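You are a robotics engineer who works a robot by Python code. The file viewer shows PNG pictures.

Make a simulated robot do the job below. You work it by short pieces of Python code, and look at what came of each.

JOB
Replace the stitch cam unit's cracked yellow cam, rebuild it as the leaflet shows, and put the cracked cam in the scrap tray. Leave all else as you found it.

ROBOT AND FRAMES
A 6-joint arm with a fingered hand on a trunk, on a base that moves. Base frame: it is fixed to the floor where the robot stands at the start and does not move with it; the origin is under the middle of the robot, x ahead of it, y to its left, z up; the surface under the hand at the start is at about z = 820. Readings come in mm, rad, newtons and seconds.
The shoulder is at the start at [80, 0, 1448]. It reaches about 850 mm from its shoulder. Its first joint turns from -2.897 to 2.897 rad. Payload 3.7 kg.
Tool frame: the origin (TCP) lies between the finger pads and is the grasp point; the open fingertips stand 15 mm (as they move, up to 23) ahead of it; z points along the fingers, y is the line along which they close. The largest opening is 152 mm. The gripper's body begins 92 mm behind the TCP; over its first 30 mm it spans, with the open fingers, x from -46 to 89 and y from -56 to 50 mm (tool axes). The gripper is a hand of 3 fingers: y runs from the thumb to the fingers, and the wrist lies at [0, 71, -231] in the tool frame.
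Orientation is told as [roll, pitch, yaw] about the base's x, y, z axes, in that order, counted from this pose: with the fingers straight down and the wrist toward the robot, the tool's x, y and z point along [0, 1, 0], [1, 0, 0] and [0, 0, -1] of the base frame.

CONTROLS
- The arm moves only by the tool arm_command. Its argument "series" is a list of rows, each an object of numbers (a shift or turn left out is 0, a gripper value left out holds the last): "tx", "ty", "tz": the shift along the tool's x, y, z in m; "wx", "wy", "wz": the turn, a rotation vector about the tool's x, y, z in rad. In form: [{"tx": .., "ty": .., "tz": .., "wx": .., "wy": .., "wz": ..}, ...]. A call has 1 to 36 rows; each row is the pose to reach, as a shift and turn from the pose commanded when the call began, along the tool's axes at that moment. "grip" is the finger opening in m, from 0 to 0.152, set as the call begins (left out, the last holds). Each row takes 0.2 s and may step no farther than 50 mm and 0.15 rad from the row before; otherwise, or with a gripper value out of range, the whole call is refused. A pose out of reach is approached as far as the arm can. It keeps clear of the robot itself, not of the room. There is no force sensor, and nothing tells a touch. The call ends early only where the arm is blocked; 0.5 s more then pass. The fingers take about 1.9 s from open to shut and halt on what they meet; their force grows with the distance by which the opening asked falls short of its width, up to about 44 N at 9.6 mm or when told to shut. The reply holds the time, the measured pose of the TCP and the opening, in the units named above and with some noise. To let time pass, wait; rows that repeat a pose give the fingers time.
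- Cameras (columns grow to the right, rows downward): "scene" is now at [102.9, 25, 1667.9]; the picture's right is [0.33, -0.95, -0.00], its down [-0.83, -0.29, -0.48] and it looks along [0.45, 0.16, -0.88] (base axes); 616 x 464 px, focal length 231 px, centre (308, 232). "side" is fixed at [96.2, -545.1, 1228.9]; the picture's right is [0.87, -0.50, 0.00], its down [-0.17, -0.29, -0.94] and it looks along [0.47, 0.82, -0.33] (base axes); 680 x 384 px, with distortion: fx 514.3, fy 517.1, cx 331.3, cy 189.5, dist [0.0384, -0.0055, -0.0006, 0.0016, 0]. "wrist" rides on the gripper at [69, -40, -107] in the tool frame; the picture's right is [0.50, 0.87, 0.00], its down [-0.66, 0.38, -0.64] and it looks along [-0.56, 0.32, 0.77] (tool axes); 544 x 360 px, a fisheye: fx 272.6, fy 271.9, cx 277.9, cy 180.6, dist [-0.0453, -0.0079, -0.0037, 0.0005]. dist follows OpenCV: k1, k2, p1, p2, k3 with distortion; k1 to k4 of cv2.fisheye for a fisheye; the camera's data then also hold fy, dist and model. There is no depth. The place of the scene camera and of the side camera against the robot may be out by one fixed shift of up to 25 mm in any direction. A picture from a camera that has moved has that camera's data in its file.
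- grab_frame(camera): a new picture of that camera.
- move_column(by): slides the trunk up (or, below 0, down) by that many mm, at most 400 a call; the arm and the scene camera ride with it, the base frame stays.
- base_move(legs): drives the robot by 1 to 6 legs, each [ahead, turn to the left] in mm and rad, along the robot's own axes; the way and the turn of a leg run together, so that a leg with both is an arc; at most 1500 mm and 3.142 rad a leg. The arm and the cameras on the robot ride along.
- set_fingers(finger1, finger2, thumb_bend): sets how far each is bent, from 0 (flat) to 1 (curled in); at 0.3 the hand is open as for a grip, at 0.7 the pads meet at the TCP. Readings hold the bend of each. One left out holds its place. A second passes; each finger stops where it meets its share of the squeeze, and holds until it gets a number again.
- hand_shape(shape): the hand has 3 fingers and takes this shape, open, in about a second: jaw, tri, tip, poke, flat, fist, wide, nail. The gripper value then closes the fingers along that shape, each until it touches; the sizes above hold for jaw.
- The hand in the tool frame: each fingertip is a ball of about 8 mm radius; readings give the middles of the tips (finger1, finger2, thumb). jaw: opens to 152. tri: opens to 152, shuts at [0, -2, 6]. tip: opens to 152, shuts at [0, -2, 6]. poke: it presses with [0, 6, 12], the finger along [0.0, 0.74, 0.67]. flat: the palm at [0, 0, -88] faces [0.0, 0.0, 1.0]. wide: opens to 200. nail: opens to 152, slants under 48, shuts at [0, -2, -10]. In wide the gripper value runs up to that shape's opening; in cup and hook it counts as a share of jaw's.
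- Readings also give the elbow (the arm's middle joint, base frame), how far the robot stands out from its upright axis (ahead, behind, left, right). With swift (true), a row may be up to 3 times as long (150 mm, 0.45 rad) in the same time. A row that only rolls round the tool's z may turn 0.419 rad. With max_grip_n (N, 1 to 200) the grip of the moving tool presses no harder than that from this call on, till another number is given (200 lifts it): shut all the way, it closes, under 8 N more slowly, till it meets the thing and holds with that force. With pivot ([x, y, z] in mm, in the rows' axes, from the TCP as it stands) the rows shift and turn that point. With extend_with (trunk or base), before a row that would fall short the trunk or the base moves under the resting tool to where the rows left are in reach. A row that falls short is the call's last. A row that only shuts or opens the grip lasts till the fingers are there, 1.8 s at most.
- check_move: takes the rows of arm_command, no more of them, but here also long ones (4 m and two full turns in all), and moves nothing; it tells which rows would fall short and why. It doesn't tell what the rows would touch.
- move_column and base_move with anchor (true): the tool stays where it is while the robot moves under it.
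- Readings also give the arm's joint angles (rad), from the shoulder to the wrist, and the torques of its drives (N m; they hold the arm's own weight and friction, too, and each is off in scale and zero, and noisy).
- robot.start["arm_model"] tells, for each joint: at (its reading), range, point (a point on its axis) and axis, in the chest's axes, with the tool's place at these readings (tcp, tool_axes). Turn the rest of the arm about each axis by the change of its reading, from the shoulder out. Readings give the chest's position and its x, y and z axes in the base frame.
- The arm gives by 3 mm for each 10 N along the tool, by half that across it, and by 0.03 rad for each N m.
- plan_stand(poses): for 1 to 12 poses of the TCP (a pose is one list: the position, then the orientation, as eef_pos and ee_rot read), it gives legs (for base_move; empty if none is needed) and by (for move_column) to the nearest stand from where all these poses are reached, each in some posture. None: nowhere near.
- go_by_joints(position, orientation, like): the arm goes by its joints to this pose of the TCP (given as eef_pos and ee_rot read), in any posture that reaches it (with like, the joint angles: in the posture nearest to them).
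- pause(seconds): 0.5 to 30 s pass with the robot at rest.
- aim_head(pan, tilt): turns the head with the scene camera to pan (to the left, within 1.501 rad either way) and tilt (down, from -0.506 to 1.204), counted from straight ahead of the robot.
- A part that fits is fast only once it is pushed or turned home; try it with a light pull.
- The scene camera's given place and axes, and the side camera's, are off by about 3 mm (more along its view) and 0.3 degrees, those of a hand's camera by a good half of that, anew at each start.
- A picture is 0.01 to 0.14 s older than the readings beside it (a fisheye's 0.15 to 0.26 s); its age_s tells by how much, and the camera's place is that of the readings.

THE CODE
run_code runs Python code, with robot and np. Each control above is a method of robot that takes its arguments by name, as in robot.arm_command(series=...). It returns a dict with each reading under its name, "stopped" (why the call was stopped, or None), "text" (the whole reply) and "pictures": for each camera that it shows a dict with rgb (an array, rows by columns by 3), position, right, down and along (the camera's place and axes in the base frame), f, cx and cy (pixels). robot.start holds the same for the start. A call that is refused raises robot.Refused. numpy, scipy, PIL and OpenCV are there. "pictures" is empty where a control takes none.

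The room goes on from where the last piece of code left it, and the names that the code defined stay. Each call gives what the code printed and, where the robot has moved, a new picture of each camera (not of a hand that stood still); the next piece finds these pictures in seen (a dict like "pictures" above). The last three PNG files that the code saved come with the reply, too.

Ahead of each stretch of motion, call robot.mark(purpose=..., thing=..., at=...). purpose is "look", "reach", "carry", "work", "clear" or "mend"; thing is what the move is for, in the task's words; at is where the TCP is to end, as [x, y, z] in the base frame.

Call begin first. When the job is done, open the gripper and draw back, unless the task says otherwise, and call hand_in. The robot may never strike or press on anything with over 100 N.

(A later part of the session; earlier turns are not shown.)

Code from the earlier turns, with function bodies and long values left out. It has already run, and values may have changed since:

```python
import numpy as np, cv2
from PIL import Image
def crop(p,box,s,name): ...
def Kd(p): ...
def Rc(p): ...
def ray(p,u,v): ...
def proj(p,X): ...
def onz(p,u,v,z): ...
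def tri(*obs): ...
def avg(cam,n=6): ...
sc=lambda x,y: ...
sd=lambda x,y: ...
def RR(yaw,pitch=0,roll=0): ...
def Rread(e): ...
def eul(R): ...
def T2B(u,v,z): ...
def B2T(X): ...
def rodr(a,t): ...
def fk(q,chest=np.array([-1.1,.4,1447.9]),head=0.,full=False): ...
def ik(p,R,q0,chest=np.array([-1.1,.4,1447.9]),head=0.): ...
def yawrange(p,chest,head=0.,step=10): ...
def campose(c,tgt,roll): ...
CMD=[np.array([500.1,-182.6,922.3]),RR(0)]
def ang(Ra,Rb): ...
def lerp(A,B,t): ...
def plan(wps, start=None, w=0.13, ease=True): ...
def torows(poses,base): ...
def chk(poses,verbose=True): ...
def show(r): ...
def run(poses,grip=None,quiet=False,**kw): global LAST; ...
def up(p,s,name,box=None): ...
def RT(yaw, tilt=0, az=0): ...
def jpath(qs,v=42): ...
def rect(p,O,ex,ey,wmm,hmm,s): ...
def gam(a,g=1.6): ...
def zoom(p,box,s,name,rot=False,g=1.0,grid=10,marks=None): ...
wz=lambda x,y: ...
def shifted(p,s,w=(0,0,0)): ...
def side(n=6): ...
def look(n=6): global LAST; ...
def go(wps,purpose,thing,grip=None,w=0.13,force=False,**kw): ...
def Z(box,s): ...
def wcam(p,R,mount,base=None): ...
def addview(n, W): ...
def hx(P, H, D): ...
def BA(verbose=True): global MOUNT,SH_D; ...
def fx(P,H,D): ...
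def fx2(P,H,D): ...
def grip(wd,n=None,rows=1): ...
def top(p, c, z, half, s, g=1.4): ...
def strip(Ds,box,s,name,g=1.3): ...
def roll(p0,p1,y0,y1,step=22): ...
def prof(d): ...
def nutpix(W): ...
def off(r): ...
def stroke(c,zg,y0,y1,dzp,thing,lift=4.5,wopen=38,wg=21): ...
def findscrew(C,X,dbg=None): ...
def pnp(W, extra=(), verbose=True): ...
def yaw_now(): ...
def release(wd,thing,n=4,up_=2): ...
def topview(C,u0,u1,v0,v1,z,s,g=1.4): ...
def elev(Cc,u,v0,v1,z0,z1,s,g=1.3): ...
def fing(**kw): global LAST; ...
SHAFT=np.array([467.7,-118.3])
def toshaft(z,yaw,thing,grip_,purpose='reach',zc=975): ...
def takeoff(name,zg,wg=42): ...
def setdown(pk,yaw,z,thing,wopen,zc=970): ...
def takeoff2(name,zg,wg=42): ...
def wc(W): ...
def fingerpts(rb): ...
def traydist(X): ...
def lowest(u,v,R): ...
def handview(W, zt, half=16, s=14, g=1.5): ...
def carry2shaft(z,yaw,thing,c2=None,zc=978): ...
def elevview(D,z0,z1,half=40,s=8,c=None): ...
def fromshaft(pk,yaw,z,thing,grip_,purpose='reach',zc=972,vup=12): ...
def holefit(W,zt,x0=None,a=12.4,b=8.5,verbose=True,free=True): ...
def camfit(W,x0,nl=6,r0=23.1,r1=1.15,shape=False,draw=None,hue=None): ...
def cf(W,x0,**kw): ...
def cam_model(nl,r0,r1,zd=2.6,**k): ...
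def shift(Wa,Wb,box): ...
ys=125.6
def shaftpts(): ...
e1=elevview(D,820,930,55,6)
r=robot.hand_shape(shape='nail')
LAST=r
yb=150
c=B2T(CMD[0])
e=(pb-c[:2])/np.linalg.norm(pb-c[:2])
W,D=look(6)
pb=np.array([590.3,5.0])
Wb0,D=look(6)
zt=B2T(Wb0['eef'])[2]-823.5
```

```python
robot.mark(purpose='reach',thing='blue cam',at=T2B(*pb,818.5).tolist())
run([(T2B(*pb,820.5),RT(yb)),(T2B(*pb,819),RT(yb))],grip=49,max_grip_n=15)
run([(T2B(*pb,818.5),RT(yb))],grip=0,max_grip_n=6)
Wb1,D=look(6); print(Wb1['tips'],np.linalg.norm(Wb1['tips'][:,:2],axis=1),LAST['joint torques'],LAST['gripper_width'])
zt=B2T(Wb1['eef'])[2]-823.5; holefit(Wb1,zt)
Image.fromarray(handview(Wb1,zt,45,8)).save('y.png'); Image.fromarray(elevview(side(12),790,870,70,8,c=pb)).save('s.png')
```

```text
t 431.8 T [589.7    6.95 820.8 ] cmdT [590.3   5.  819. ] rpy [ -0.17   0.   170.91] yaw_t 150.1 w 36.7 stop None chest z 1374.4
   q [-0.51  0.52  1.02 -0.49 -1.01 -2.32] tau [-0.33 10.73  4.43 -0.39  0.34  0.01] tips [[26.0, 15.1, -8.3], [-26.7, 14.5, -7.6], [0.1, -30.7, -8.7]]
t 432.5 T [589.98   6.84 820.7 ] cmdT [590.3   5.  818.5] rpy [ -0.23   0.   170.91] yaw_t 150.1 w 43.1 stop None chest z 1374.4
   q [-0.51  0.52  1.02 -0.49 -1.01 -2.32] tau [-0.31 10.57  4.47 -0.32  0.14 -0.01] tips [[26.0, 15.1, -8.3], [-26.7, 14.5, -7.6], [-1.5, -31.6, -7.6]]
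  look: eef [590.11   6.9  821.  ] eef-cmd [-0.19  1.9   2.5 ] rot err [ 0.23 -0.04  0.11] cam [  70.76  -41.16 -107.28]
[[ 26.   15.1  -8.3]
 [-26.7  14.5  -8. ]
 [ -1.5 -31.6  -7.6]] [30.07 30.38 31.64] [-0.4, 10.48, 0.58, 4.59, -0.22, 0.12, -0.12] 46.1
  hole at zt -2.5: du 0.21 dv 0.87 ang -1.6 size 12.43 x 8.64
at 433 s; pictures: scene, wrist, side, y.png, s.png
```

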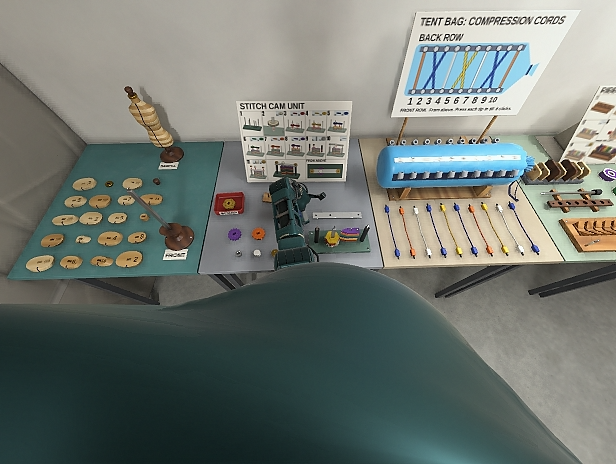

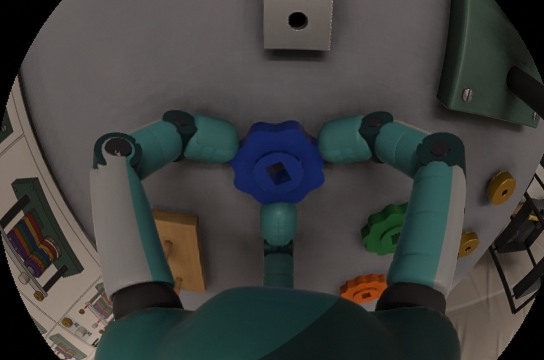

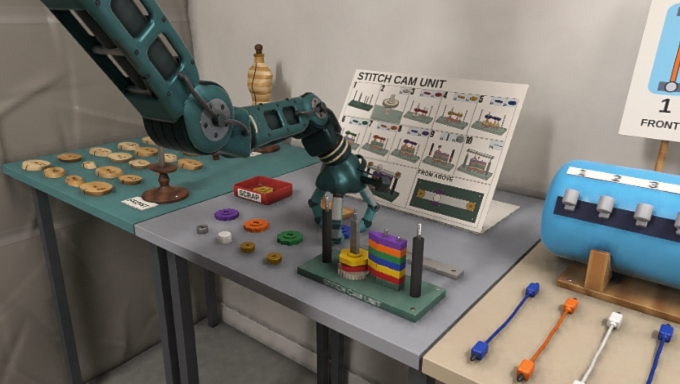

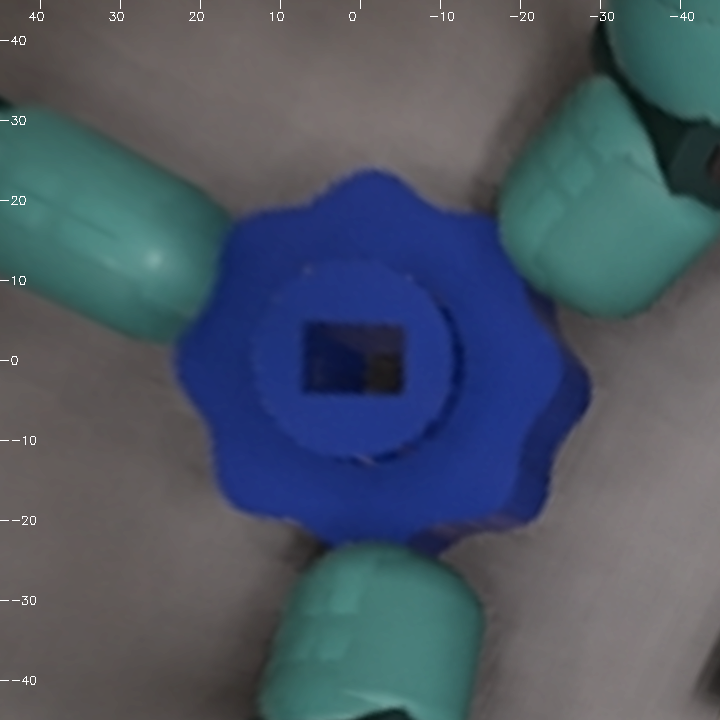

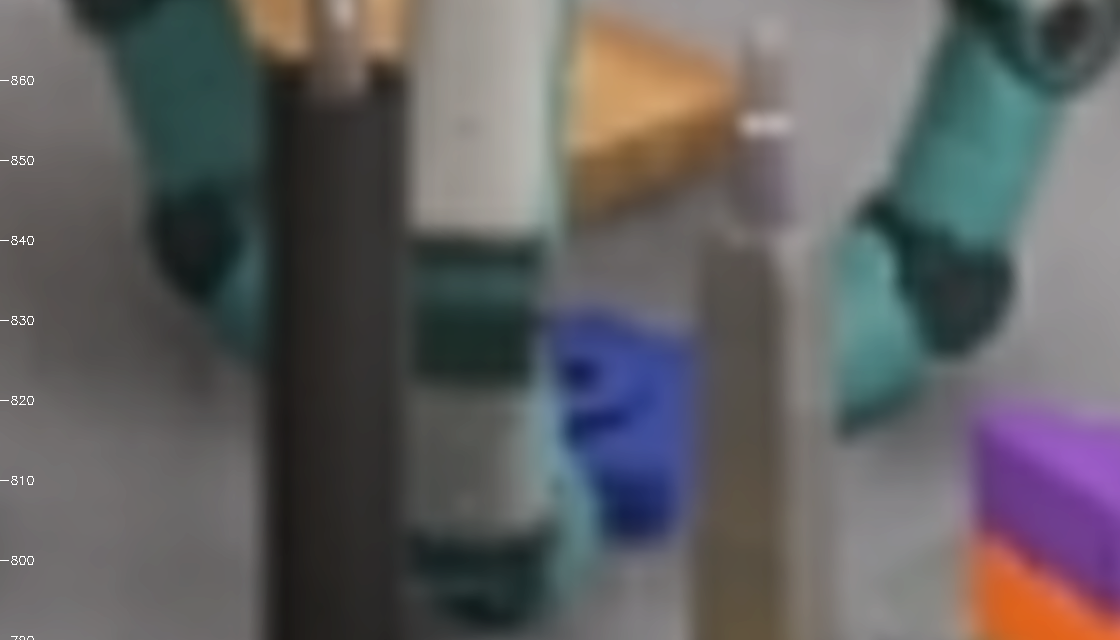

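```python
robot.mark(purpose='carry',thing='blue cam',at=T2B(*pb,845).tolist())
run([(T2B(*pb,z),RT(yb)) for z in (822,829,837,845)])
Wb2,D=look(6); print(Wb2['tips'],np.linalg.norm(Wb2['tips'][:,:2],axis=1),LAST['joint torques'],LAST['gripper_width'])
holefit(Wb2,-2.5)
Image.fromarray(np.hstack([handview(Wb1,-2.5,45,8),handview(Wb2,-2.5,45,8)])).save('y.png'); Image.fromarray(elevview(side(12),800,880,70,8,c=pb)).save('s.png')
```

```text
t 434.2 T [589.48   5.53 843.7 ] cmdT [590.3   5.  845. ] rpy [ -0.06   0.   170.91] yaw_t 150.1 w 45.6 stop None chest z 1374.3
   q [-0.52  0.5   1.14 -0.46 -1.1  -2.37] tau [-0.57 12.56  6.07 -0.45  0.46 -0.03] tips [[26.7, 15.8, -7.4], [-26.8, 16.1, -6.0], [-1.5, -31.6, -7.6]]
  look: eef [589.8    5.52 843.7 ] eef-cmd [-0.5   0.52 -1.3 ] rot err [ 0.17 -0.03  0.11] cam [  68.55  -38.56 -106.91]
[[ 26.7  15.8  -7.4]
 [-26.8  16.1  -6. ]
 [ -1.5 -31.6  -7.6]] [31.02 31.26 31.64] [-0.43, 12.34, 0.64, 6.55, -0.36, 0.41, -0.07] 45.6
  hole at zt -2.5: du -0.31 dv 0.65 ang -0.0 size 12.00 x 8.71
at 435 s; pictures: scene, wrist, side, y.png, s.png
```

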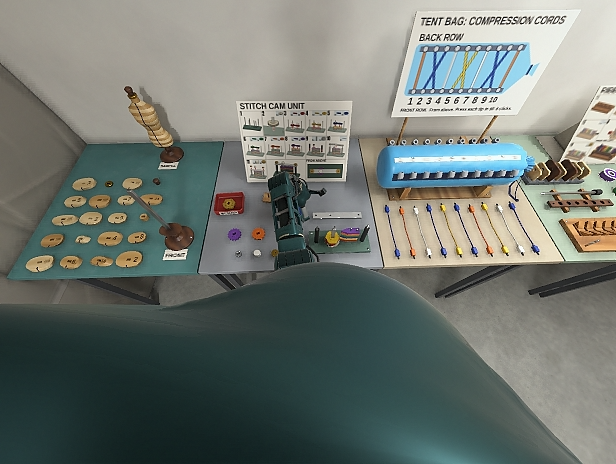

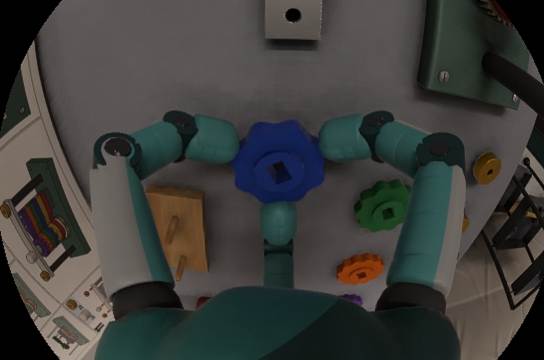

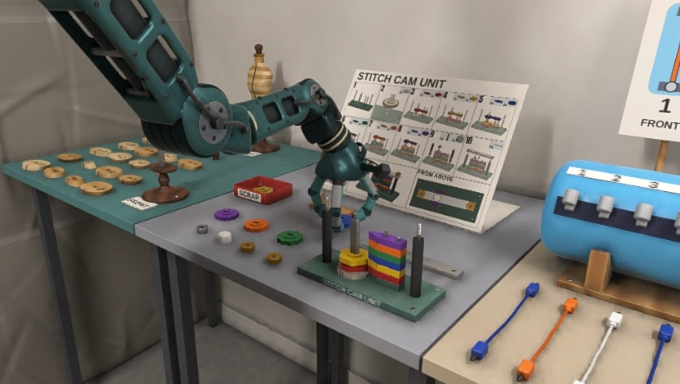

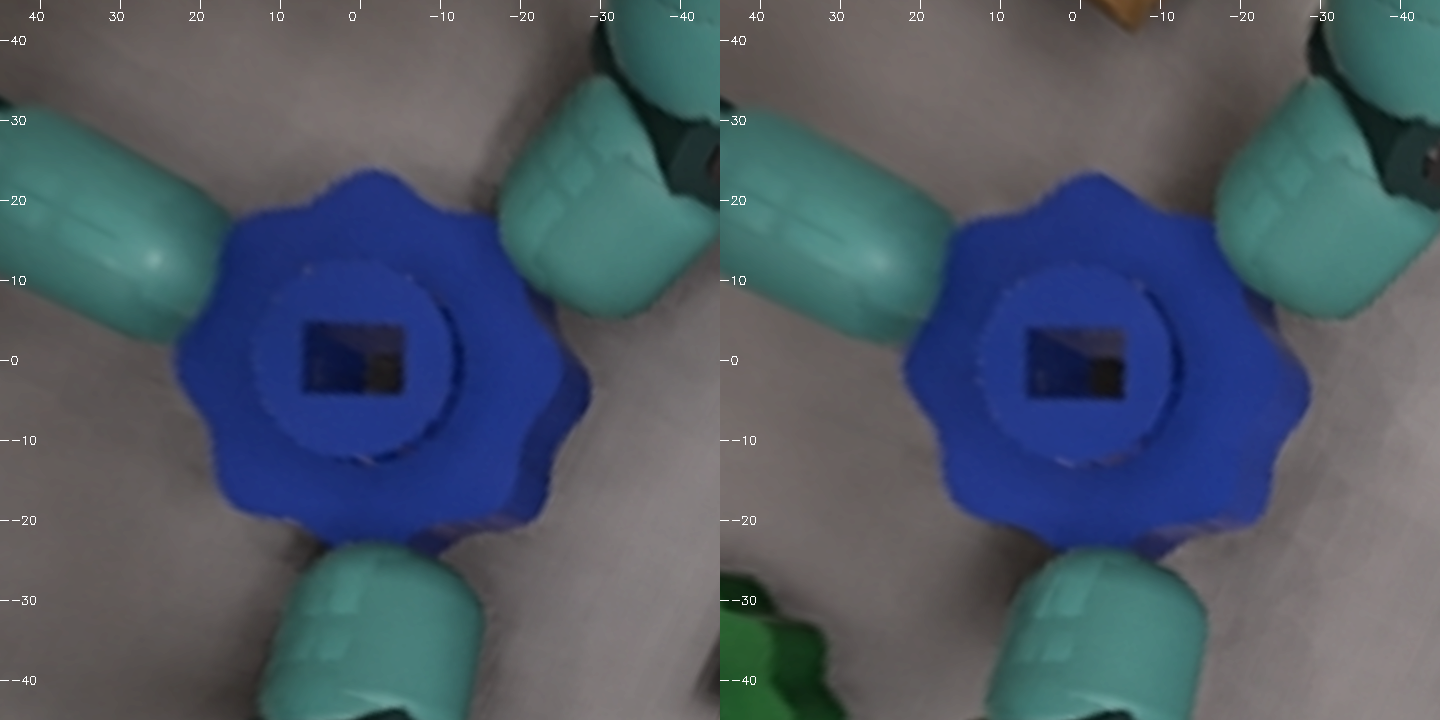

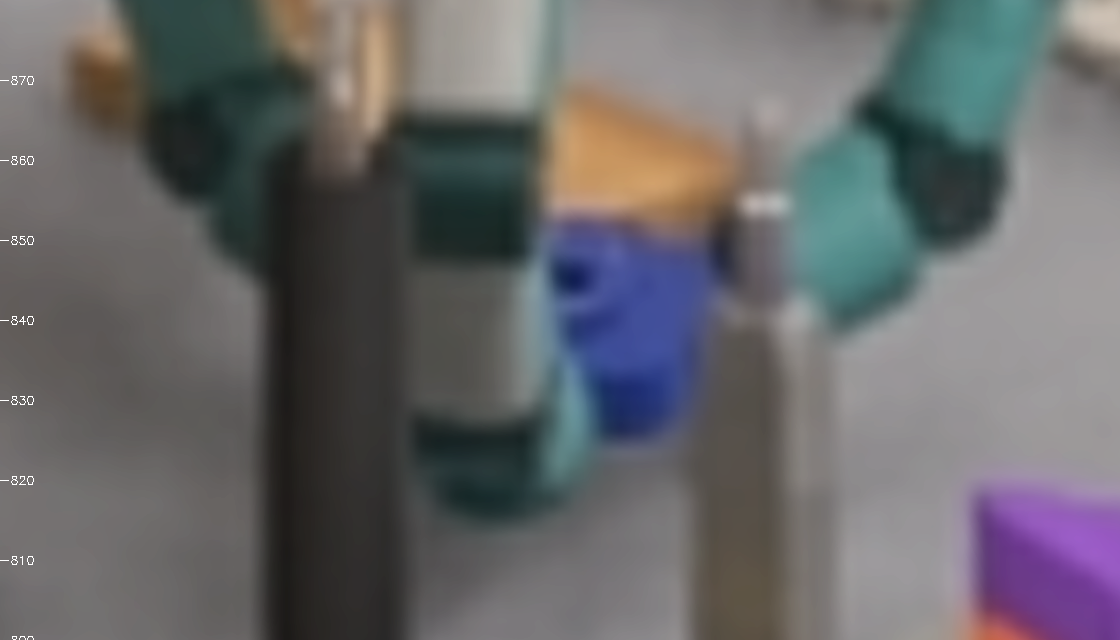

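```python
def carry_on(c2,ys,thing,zb,zc=None):
    # zb: how far the part's bottom hangs below the TCP
    c=B2T(CMD[0]); y0=yaw_now(); c2=np.array(c2); L=np.linalg.norm(c2-c[:2]); e=(c2-c[:2])/L; zc=zc or 955+zb
    wps=[(T2B(*(c[:2]+e*12),895),RT(y0),24,25),(T2B(*(c2-e*min(115,L*.7)),zc),RT(ys+(y0-ys)*.3),34,25),(T2B(*(c2-e*3),zc),RT(ys),28,8),(T2B(*c2,937+zb),RT(ys),7,0),(T2B(*c2,926+zb),RT(ys),3,0),(T2B(*c2,913.5+zb),RT(ys),5)]
    return go(wps,'carry',thing)
c2=np.array([467.7,-119.2]); ys=123.3
carry_on(c2,ys,'blue cam',8.5)
Wb3,D=look(8); print(np.linalg.norm(Wb3['tips'][:,:2],axis=1),LAST['joint torques'],LAST['gripper_width'],shift(Wb2,Wb3,(255,146,303,156)))
Image.fromarray(handview(Wb3,-2.5,26,16,g=1.9)).save('y.png'); Image.fromarray(elevview(side(16),890,950,40,12)).save('s.png')
```

```text
t 438.8 T [ 467.44 -118.62  921.7 ] cmdT [ 467.7 -119.2  922. ] rpy [  0.11   0.06 144.27] yaw_t 123.5 w 51.7 stop None chest z 1374.3
   q [-0.28  0.23  1.87 -0.53 -1.61 -2.4 ] tau [-0.73  8.08  6.   -0.46  0.31 -0.02] tips [[26.7, 15.8, -7.4], [-26.8, 16.1, -6.0], [-1.5, -31.6, -7.6]]
  look: eef [ 467.41 -118.72  921.8 ] eef-cmd [-0.29  0.48 -0.2 ] rot err [-0.13  0.02  0.17] cam [  69.55  -40.37 -106.82]
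[30.11 31.13 30.4 ] [-0.8, 8.79, 0.49, 5.79, -0.54, 0.35, -0.02] 50.6 [-1.24  1.39]
at 439 s; pictures: scene, wrist, side, y.png, s.png
```

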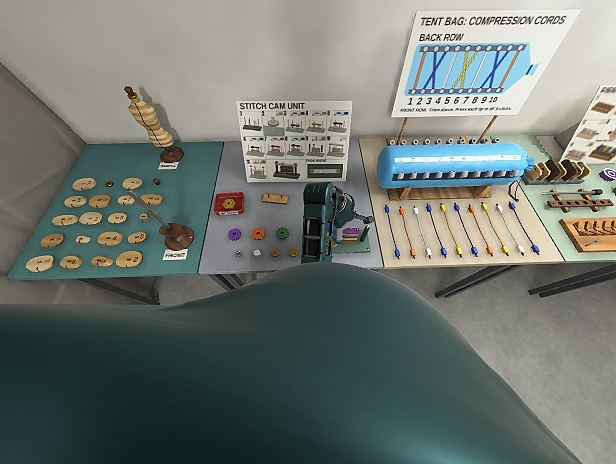

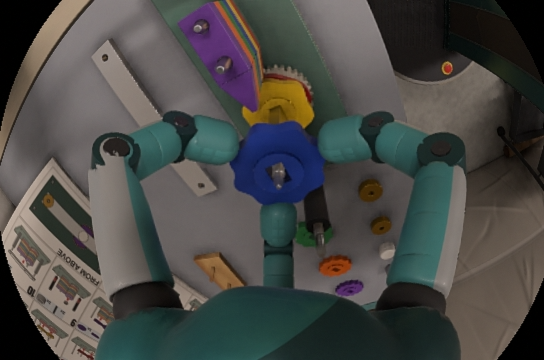

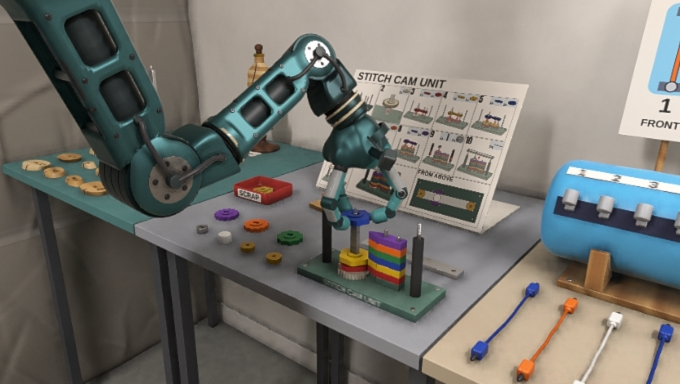

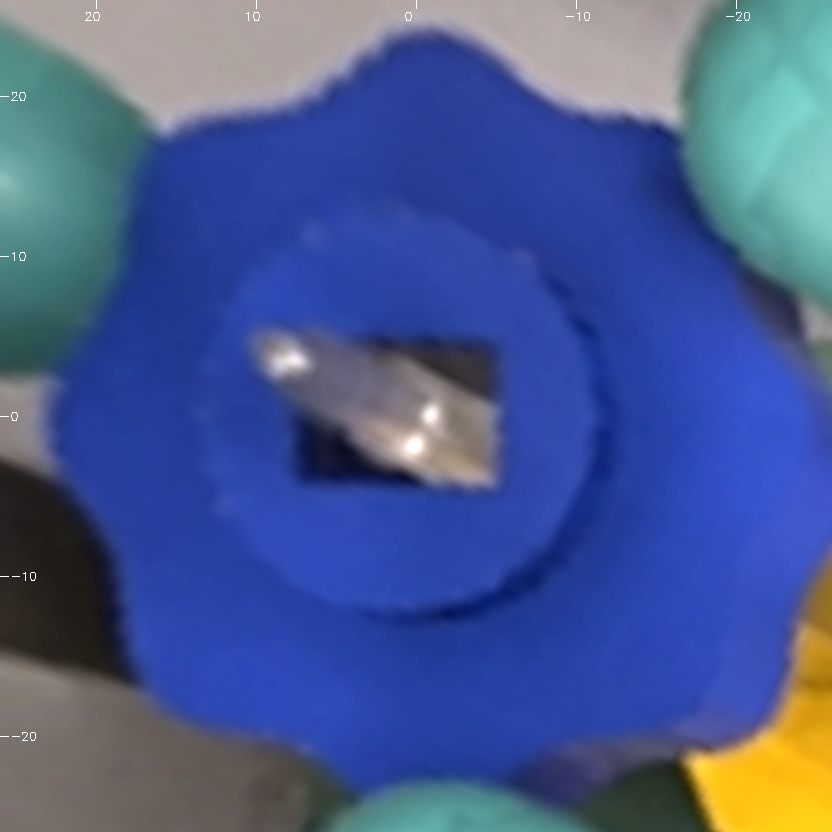

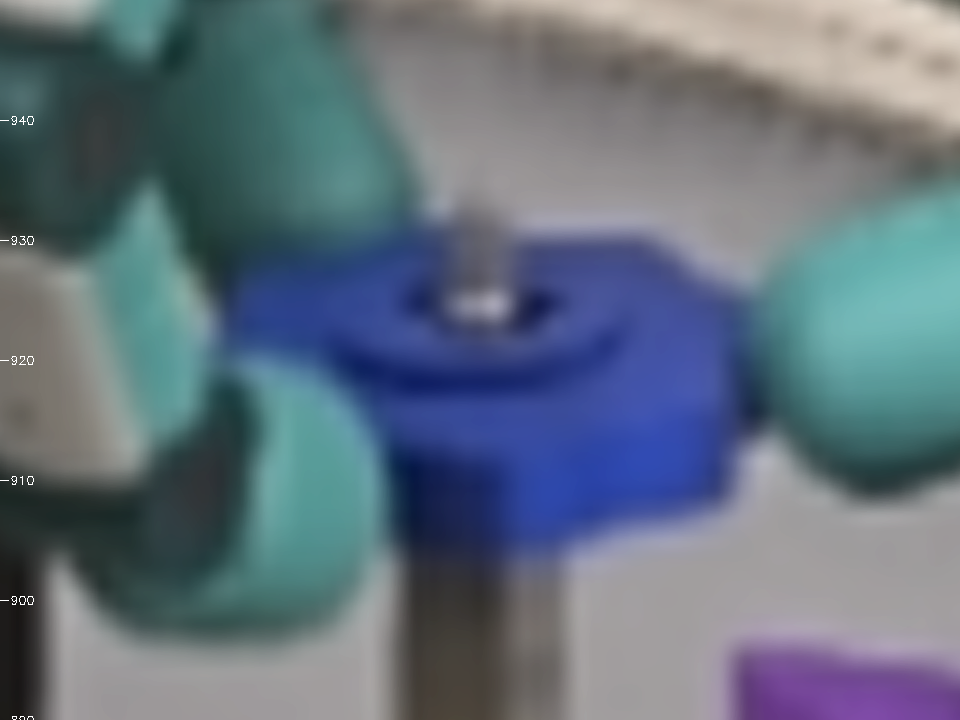

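```python
def engage(c2,ys,zb,thing,Wref,box=(255,146,303,156)):
    robot.mark(purpose='carry',thing=thing,at=T2B(*c2,907+zb).tolist())
    run([(T2B(*c2,z+zb),RT(ys)) for z in (912.8,911.5,910.2,908.8,907)])
    W,D=look(8); s=shift(Wref,W,box); print(np.linalg.norm(W['tips'][:,:2],axis=1),LAST['joint torques'],LAST['gripper_width'],s)
    return W,B2T(W['eef'])[2]-(907+zb),s
c2=np.array([467.5,-118.6])
Wb4,dz,s=engage(c2,ys,8.5,'blue cam',Wb3)
Image.fromarray(np.hstack([handview(Wb3,-2.5,26,12,g=1.9),handview(Wb4,-2.5,26,12,g=1.9)])).save('y.png'); Image.fromarray(elevview(side(16),890,950,40,12)).save('s.png')
```

```text
t 440.8 T [ 466.82 -118.28  915.3 ] cmdT [ 467.5 -118.6  915.5] rpy [  0.11   0.06 144.27] yaw_t 123.5 w 46.0 stop None chest z 1374.3
   q [-0.28  0.22  1.85 -0.53 -1.59 -2.39] tau [-0.97  8.07  5.66 -0.33  0.37  0.05] tips [[26.6, 14.1, -8.0], [-26.7, 15.1, -8.1], [-0.3, -30.1, -8.7]]
  look: eef [ 466.82 -118.28  915.3 ] eef-cmd [-0.68  0.32 -0.2 ] rot err [-0.13  0.02  0.17] cam [  68.95  -40.19 -107.02]
[30.11 31.67 30.1 ] [-0.73, 8.77, 0.64, 6.04, -0.34, 0.31, -0.01] 45.9 [0.68 0.94]
at 441 s; pictures: scene, wrist, side, y.png, s.png
```

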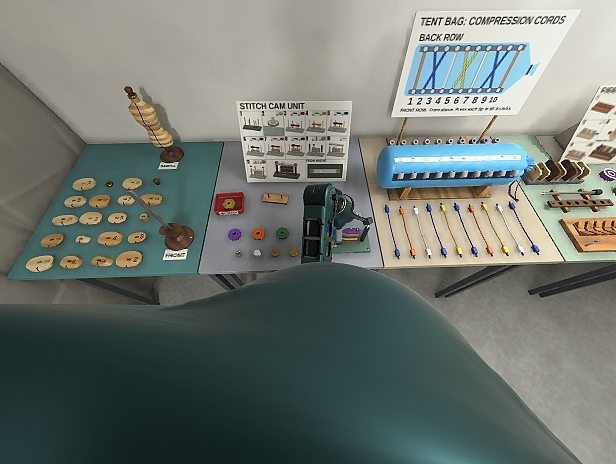

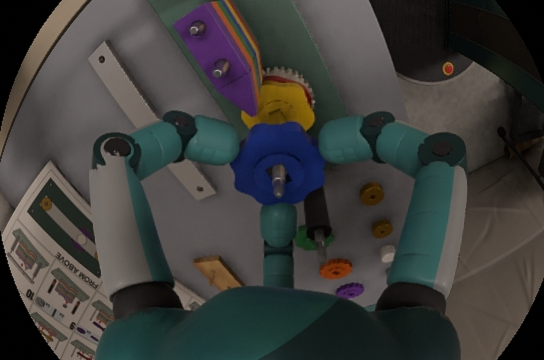

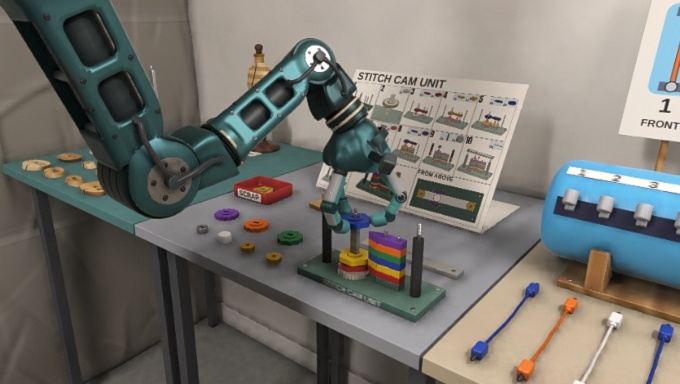

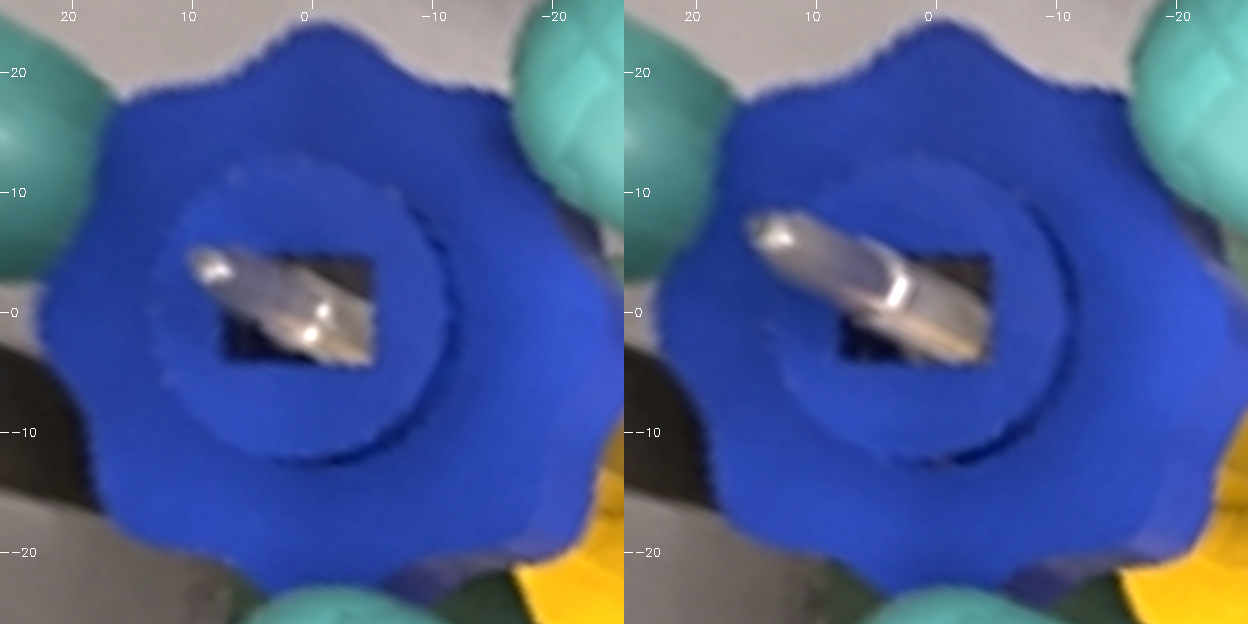

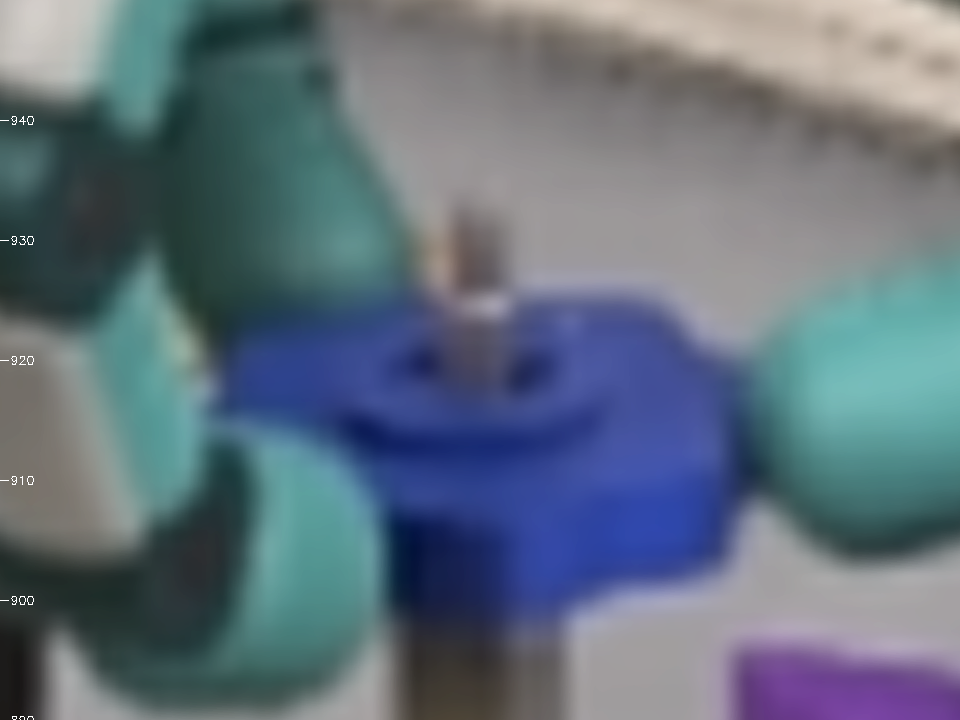

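```python
c2=np.array([467.3,-118.6])
go([(T2B(*c2,905),RT(ys),3.5,0),(T2B(*c2,872),RT(ys),6,0),(T2B(*c2,866),RT(ys),2.5)],'carry','blue cam')
Wb5,D=look(6); print(LAST['gripper_width'],LAST['joint torques'],shift(Wb4,Wb5,(255,146,303,156)))
strip([Wb4,Wb5],(180,60,380,240),3.5,'y.png',g=1.6); Image.fromarray(elevview(side(12),820,930,55,8)).save('s.png')
```

```text
t 444.2 T [ 468.16 -119.54  866.  ] cmdT [ 467.3 -118.6  866. ] rpy [  0.11   0.06 144.27] yaw_t 123.5 w 46.0 stop None chest z 1374.6
   q [-0.28  0.18  1.72 -0.54 -1.44 -2.3 ] tau [-1.22  7.74  5.49  0.09  0.14 -0.01] tips [[26.6, 14.1, -8.0], [-26.8, 15.4, -8.4], [-0.4, -30.8, -8.8]]
  look: eef [ 468.11 -119.41  866.  ] eef-cmd [ 0.81 -0.81  0.  ] rot err [-0.08 -0.01  0.23] cam [  70.34  -38.95 -108.49]
46.3 [-1.63, 7.59, -0.11, 5.57, 0.1, 0.16, 0.09] [-0.09 -0.12]
at 445 s; pictures: scene, wrist, side, y.png, s.png
```

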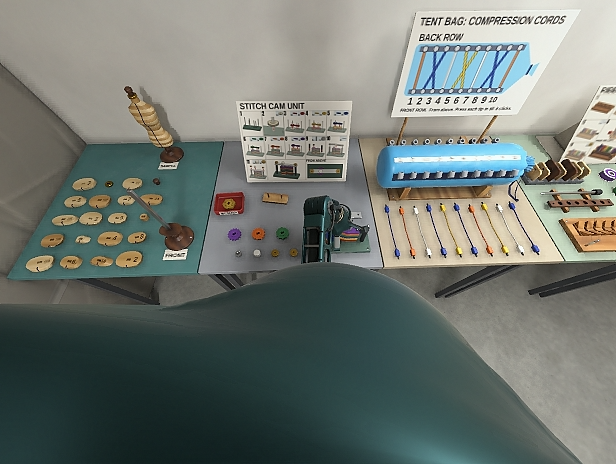

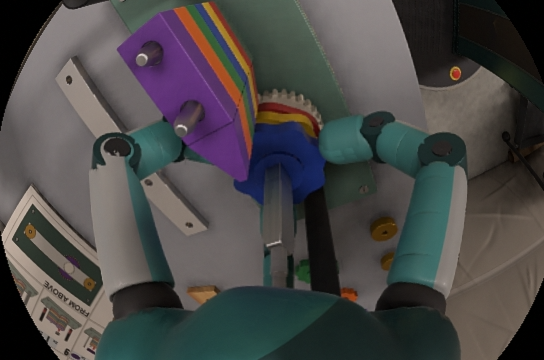

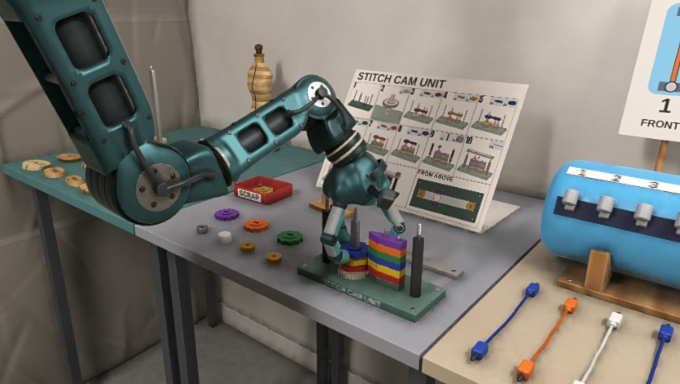

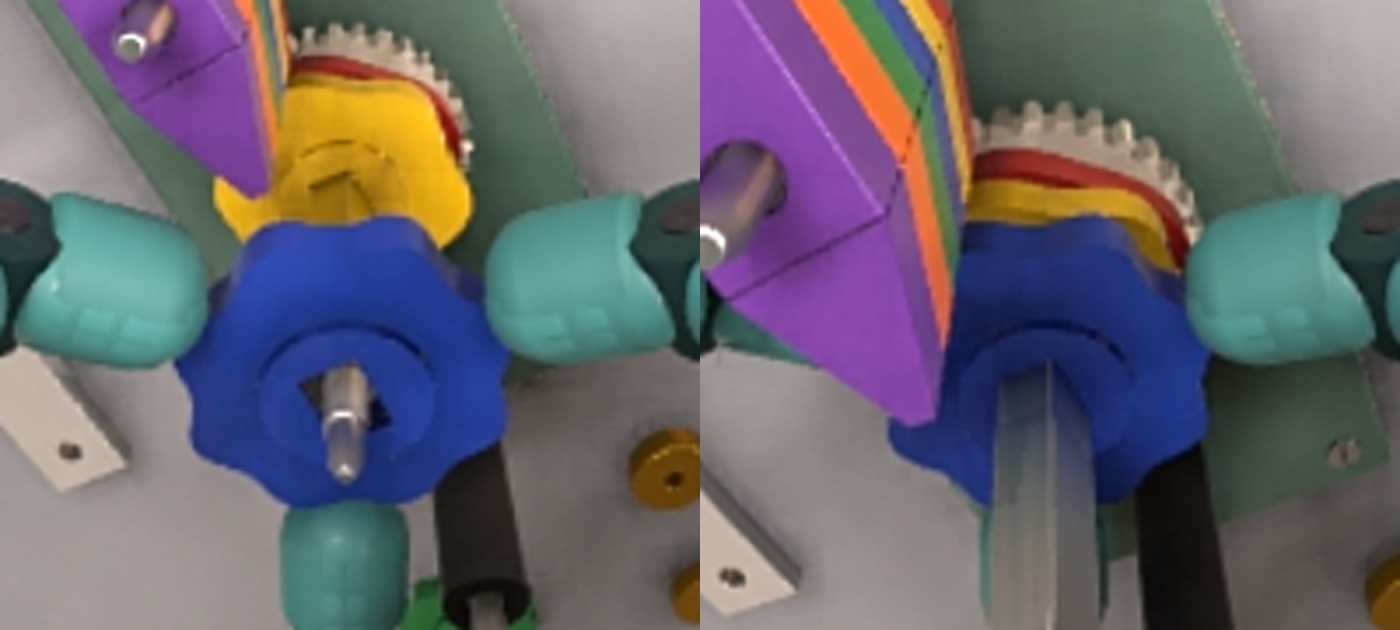

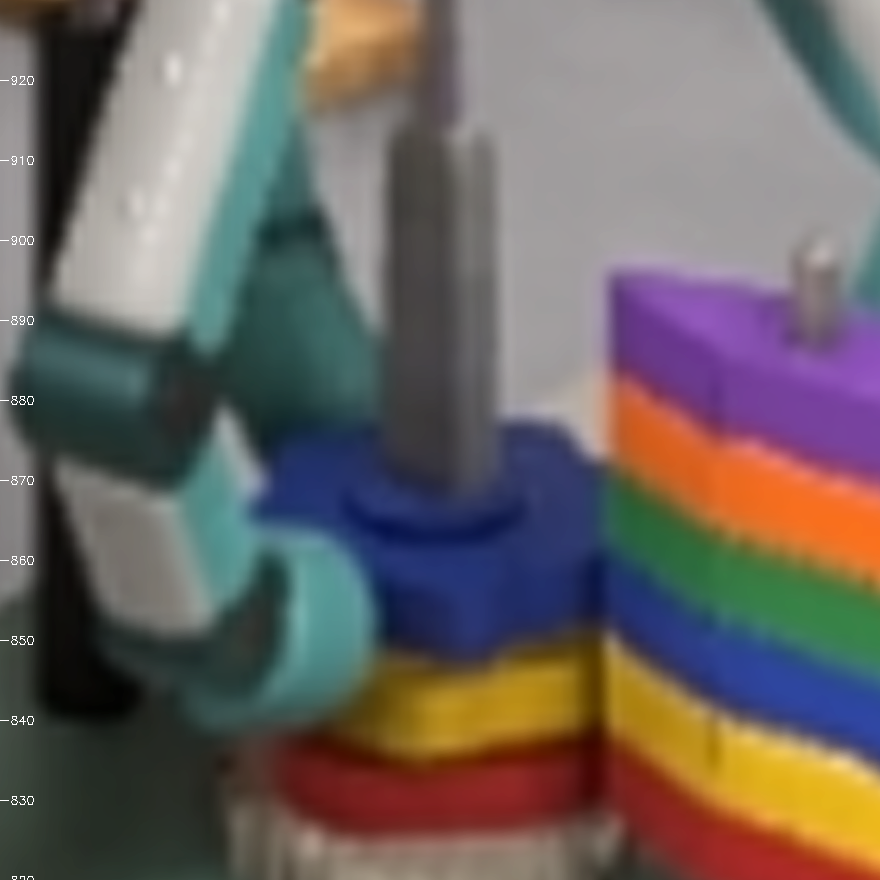

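```python
def leave_and_reach(pk,yaw,thing_old,thing,wopen=57,zt_=823):
    c=B2T(CMD[0]); y0=yaw_now(); pk=np.array(pk); L=np.linalg.norm(pk-c[:2]); e=(pk-c[:2])/L
    robot.mark(purpose='clear',thing=thing_old,at=T2B(c[0],c[1],c[2]+5).tolist())
    run([(T2B(c[0],c[1],c[2]+dz),RT(y0)) for dz in (1,3,5)],grip=57,quiet=True)
    wps=[(T2B(c[0],c[1],c[2]+18),RT(y0),9,0),(T2B(c[0],c[1],966),RT(y0),22,10),(T2B(*(c[:2]+e*min(95,L*.6)),968),RT(y0+(yaw-y0)*.45),32,22),(T2B(*(pk-e*6),890),RT(yaw),36,22),(T2B(*pk,836),RT(yaw),18,0),(T2B(*pk,zt_),RT(yaw),4)]
    go(wps,'reach',thing,grip=wopen)
    W,D=look(6); print(np.linalg.norm(W['tips'][:,:2],axis=1),W['tips'][:,2],LAST['joint torques'])
    return W,D
pg=np.array([509.,62.2]); yg=149.2
Wg0,D=leave_and_reach(pg,yg,'blue cam','green cam')
zt=B2T(Wg0['eef'])[2]-823.5; holefit(Wg0,zt)
Image.fromarray(handview(Wg0,zt,45,8)).save('y.png'); Image.fromarray(elevview(side(12),820,930,55,6)).save('s.png')
```

```text
t 449.9 T [509.02  62.09 824.9 ] cmdT [509.   62.2 823. ] rpy [ -0.23   0.29 169.94] yaw_t 149.1 w 56.6 stop None chest z 1375.5
   q [-0.69  0.28  1.41 -0.55 -1.24 -2.22] tau [-0.5   8.05  3.89  0.01  0.18  0.09] tips [[31.4, 19.0, -4.3], [-32.4, 18.3, -3.4], [0.4, -36.1, -4.1]]
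  look: eef [509.12  62.05 825.1 ] eef-cmd [ 0.12 -0.15  2.1 ] rot err [ 0.15 -0.49 -0.06] cam [  70.56  -40.37 -107.96]
[36.7  37.21 36.1 ] [-4.3 -3.4 -4.1] [-0.99, 7.96, 0.55, 3.61, -0.02, 0.17, 0.06]
  hole at zt 1.6: du -0.10 dv 0.94 ang -1.3 size 12.51 x 8.57
at 450 s; pictures: scene, wrist, side, y.png, s.png
```

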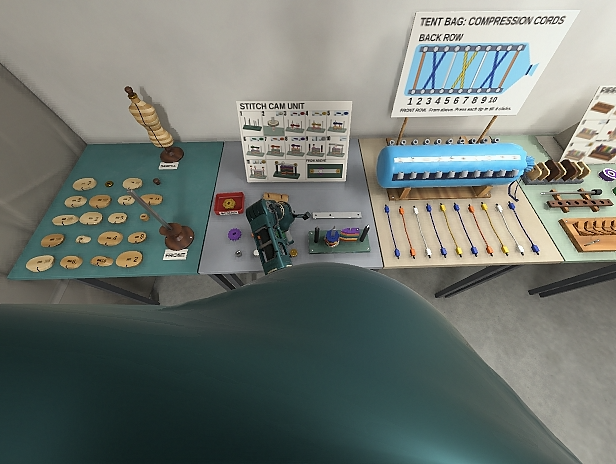

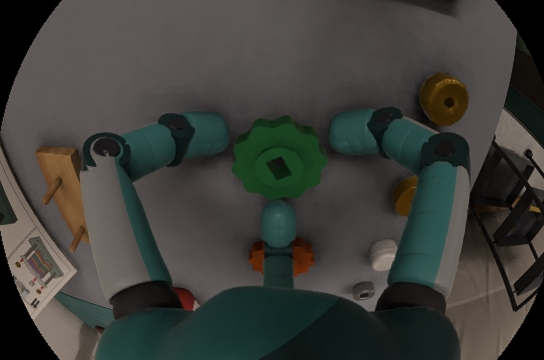

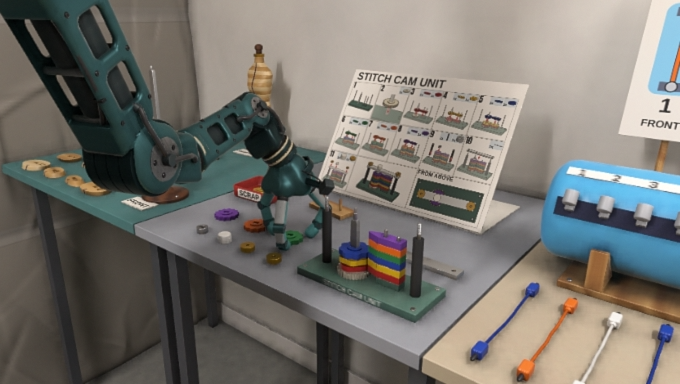

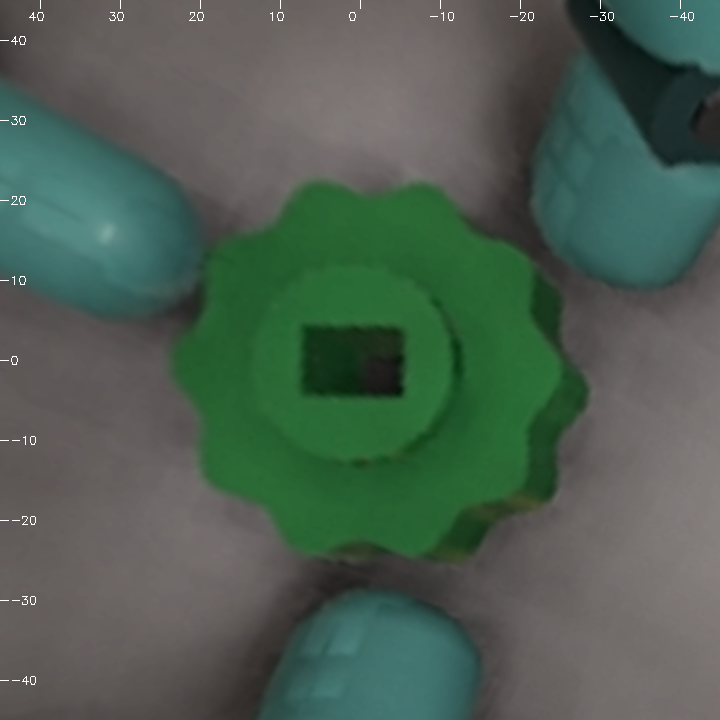

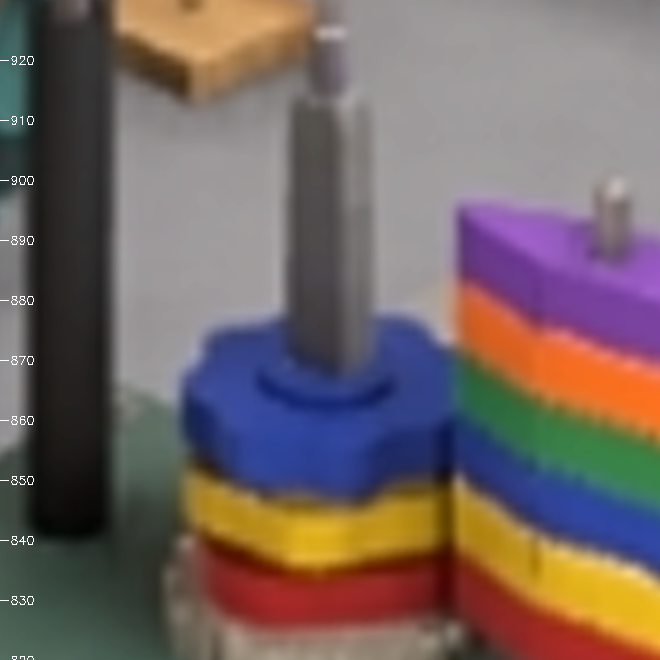

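```python
def nailpick(pk,yaw,thing,n=6):
    robot.mark(purpose='reach',thing=thing,at=T2B(*pk,818.5).tolist())
    run([(T2B(*pk,820.5),RT(yaw)),(T2B(*pk,819),RT(yaw))],grip=49,max_grip_n=15,quiet=True)
    run([(T2B(*pk,818.5),RT(yaw))],grip=0,max_grip_n=n,quiet=True)
    W1_,D=look(6); zt=B2T(W1_['eef'])[2]-823.5; holefit(W1_,zt)
    robot.mark(purpose='carry',thing=thing,at=T2B(*pk,845).tolist())
    run([(T2B(*pk,z),RT(yaw)) for z in (822,829,837,845)],quiet=True)
    W2_,D=look(6); print(np.linalg.norm(W2_['tips'][:,:2],axis=1),W2_['tips'][:,2],LAST['gripper_width'],shift(W1_,W2_,(255,146,303,156)))
    x=holefit(W2_,-2.8)
    Image.fromarray(np.hstack([handview(W1_,-2.8,45,8),handview(W2_,-2.8,45,8)])).save('y.png'); Image.fromarray(elevview(side(12),800,880,60,7,c=pk)).save('s.png')
    return W1_,W2_,x
Wg1,Wg2,x=nailpick(pg,yg,'green cam')
```

```text
look: eef [509.98  62.37 820.5 ] eef-cmd [0.98 0.17 2.  ] rot err [ 0.23 -0.33 -0.12] cam [  68.54  -38.66 -107.55]
  hole at zt -3.0: du 0.12 dv 0.09 ang -2.2 size 12.34 x 8.62
  look: eef [508.35  63.41 843.6 ] eef-cmd [-0.65  1.21 -1.4 ] rot err [ 0.11 -0.02 -0.06] cam [  69.24  -40.15 -107.84]
[30.26 30.97 31.6 ] [-6.4 -6.9 -6.8] 51.4 [ 0.26 -0.51]
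  hole at zt -2.8: du -0.19 dv -0.15 ang -1.6 size 12.15 x 8.61
at 454 s; pictures: scene, wrist, side, y.png, s.png
```

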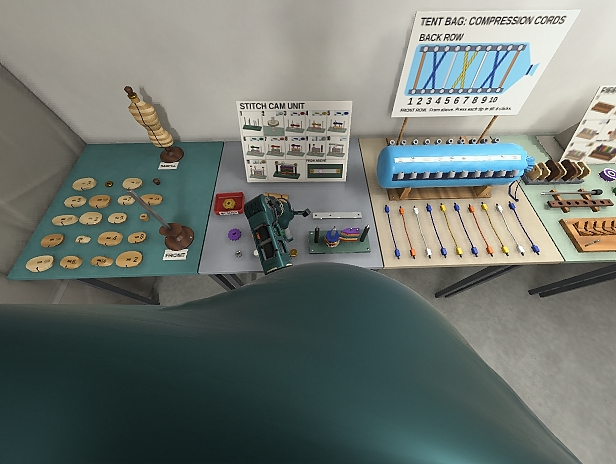

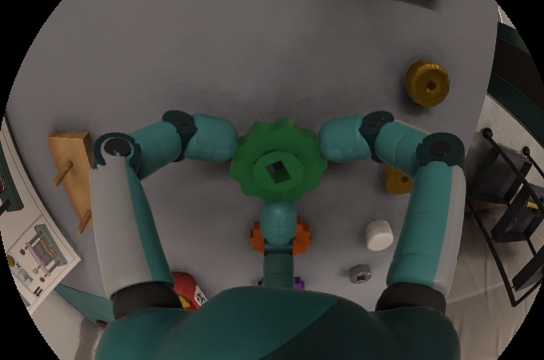

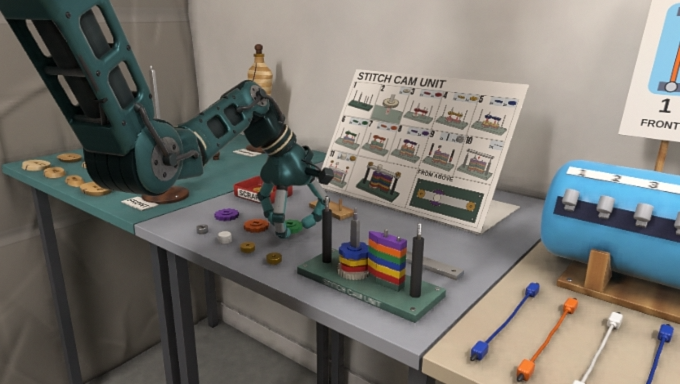

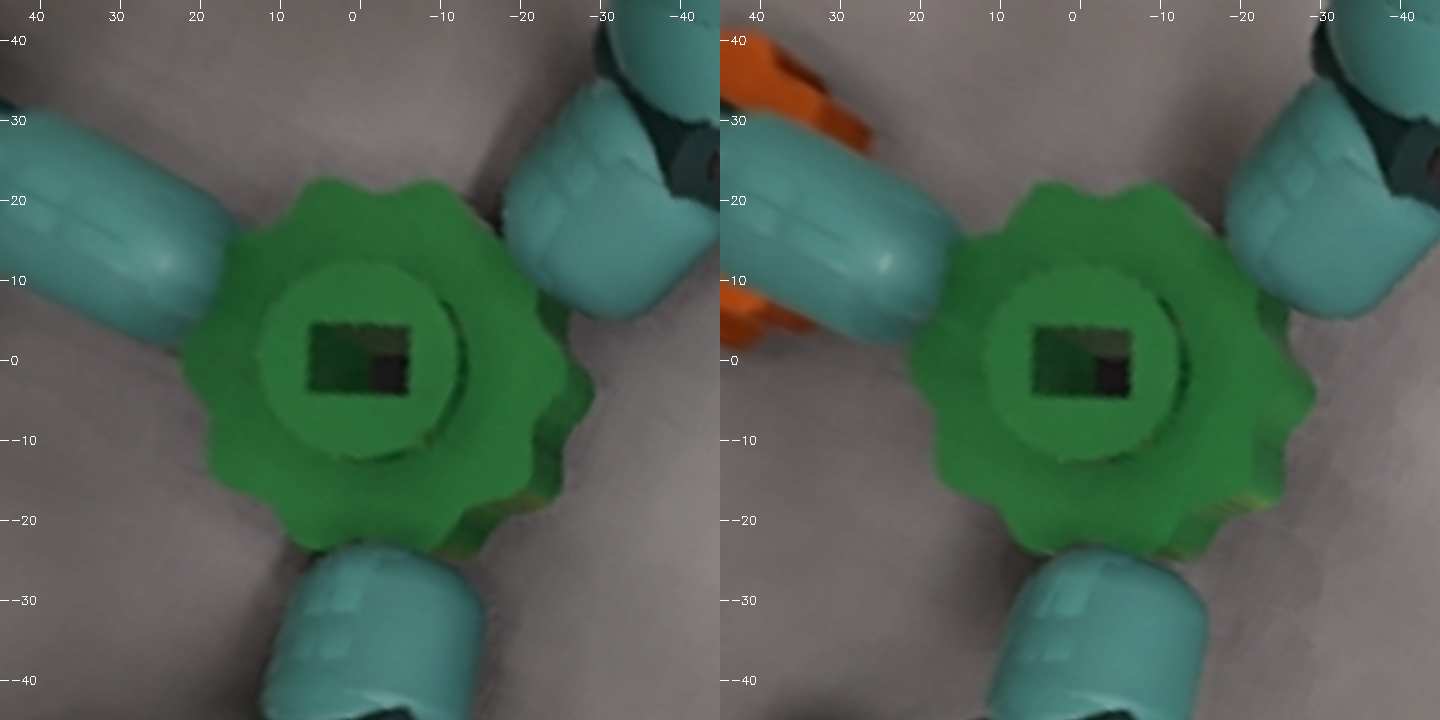

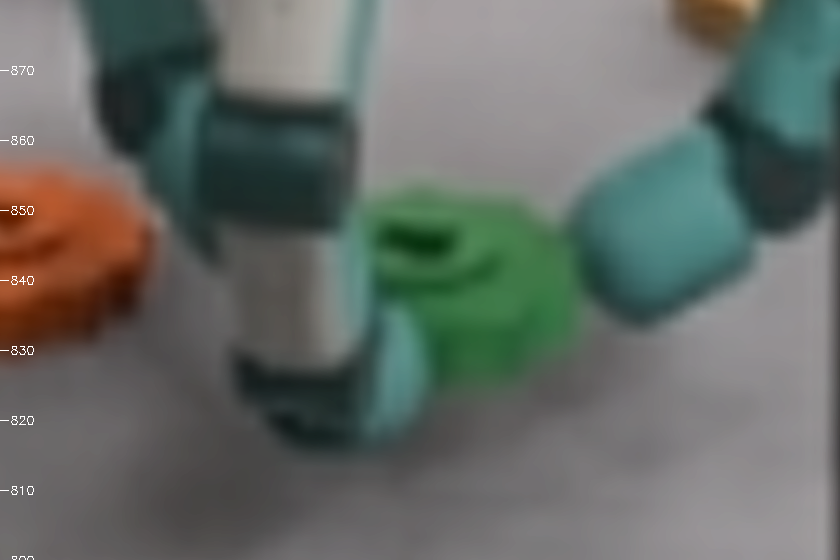

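```python
c2=np.array([467.5,-118.1]); ys=124
carry_on(c2,ys,'green cam',8.5)
Wg3,D=look(8); print(np.linalg.norm(Wg3['tips'][:,:2],axis=1),LAST['joint torques'],LAST['gripper_width'],shift(Wg2,Wg3,(255,146,303,156)))
Image.fromarray(handview(Wg3,-2.5,26,16,g=1.9)).save('y.png'); Image.fromarray(elevview(side(16),890,950,40,12)).save('s.png')
```

```text
t 458.0 T [ 467.21 -118.11  921.1 ] cmdT [ 467.5 -118.1  922. ] rpy [  0.06   0.34 145.07] yaw_t 124.3 w 50.6 stop None chest z 1374.4
   q [-0.28  0.22  1.88 -0.53 -1.61 -2.41] tau [-0.36  8.19  5.97 -0.43  0.39 -0.05] tips [[27.2, 15.7, -7.4], [-26.3, 14.7, -7.7], [-0.4, -30.7, -7.7]]
  look: eef [ 467.21 -118.11  921.2 ] eef-cmd [-0.29 -0.01 -0.8 ] rot err [-0.24 -0.25  0.27] cam [  68.44  -39.22 -108.8 ]
[31.41 30.13 30.7 ] [-0.21, 8.37, 0.51, 5.97, -0.44, 0.38, -0.1] 50.6 [-0.38  1.43]
at 459 s; pictures: scene, wrist, side, y.png, s.png
```

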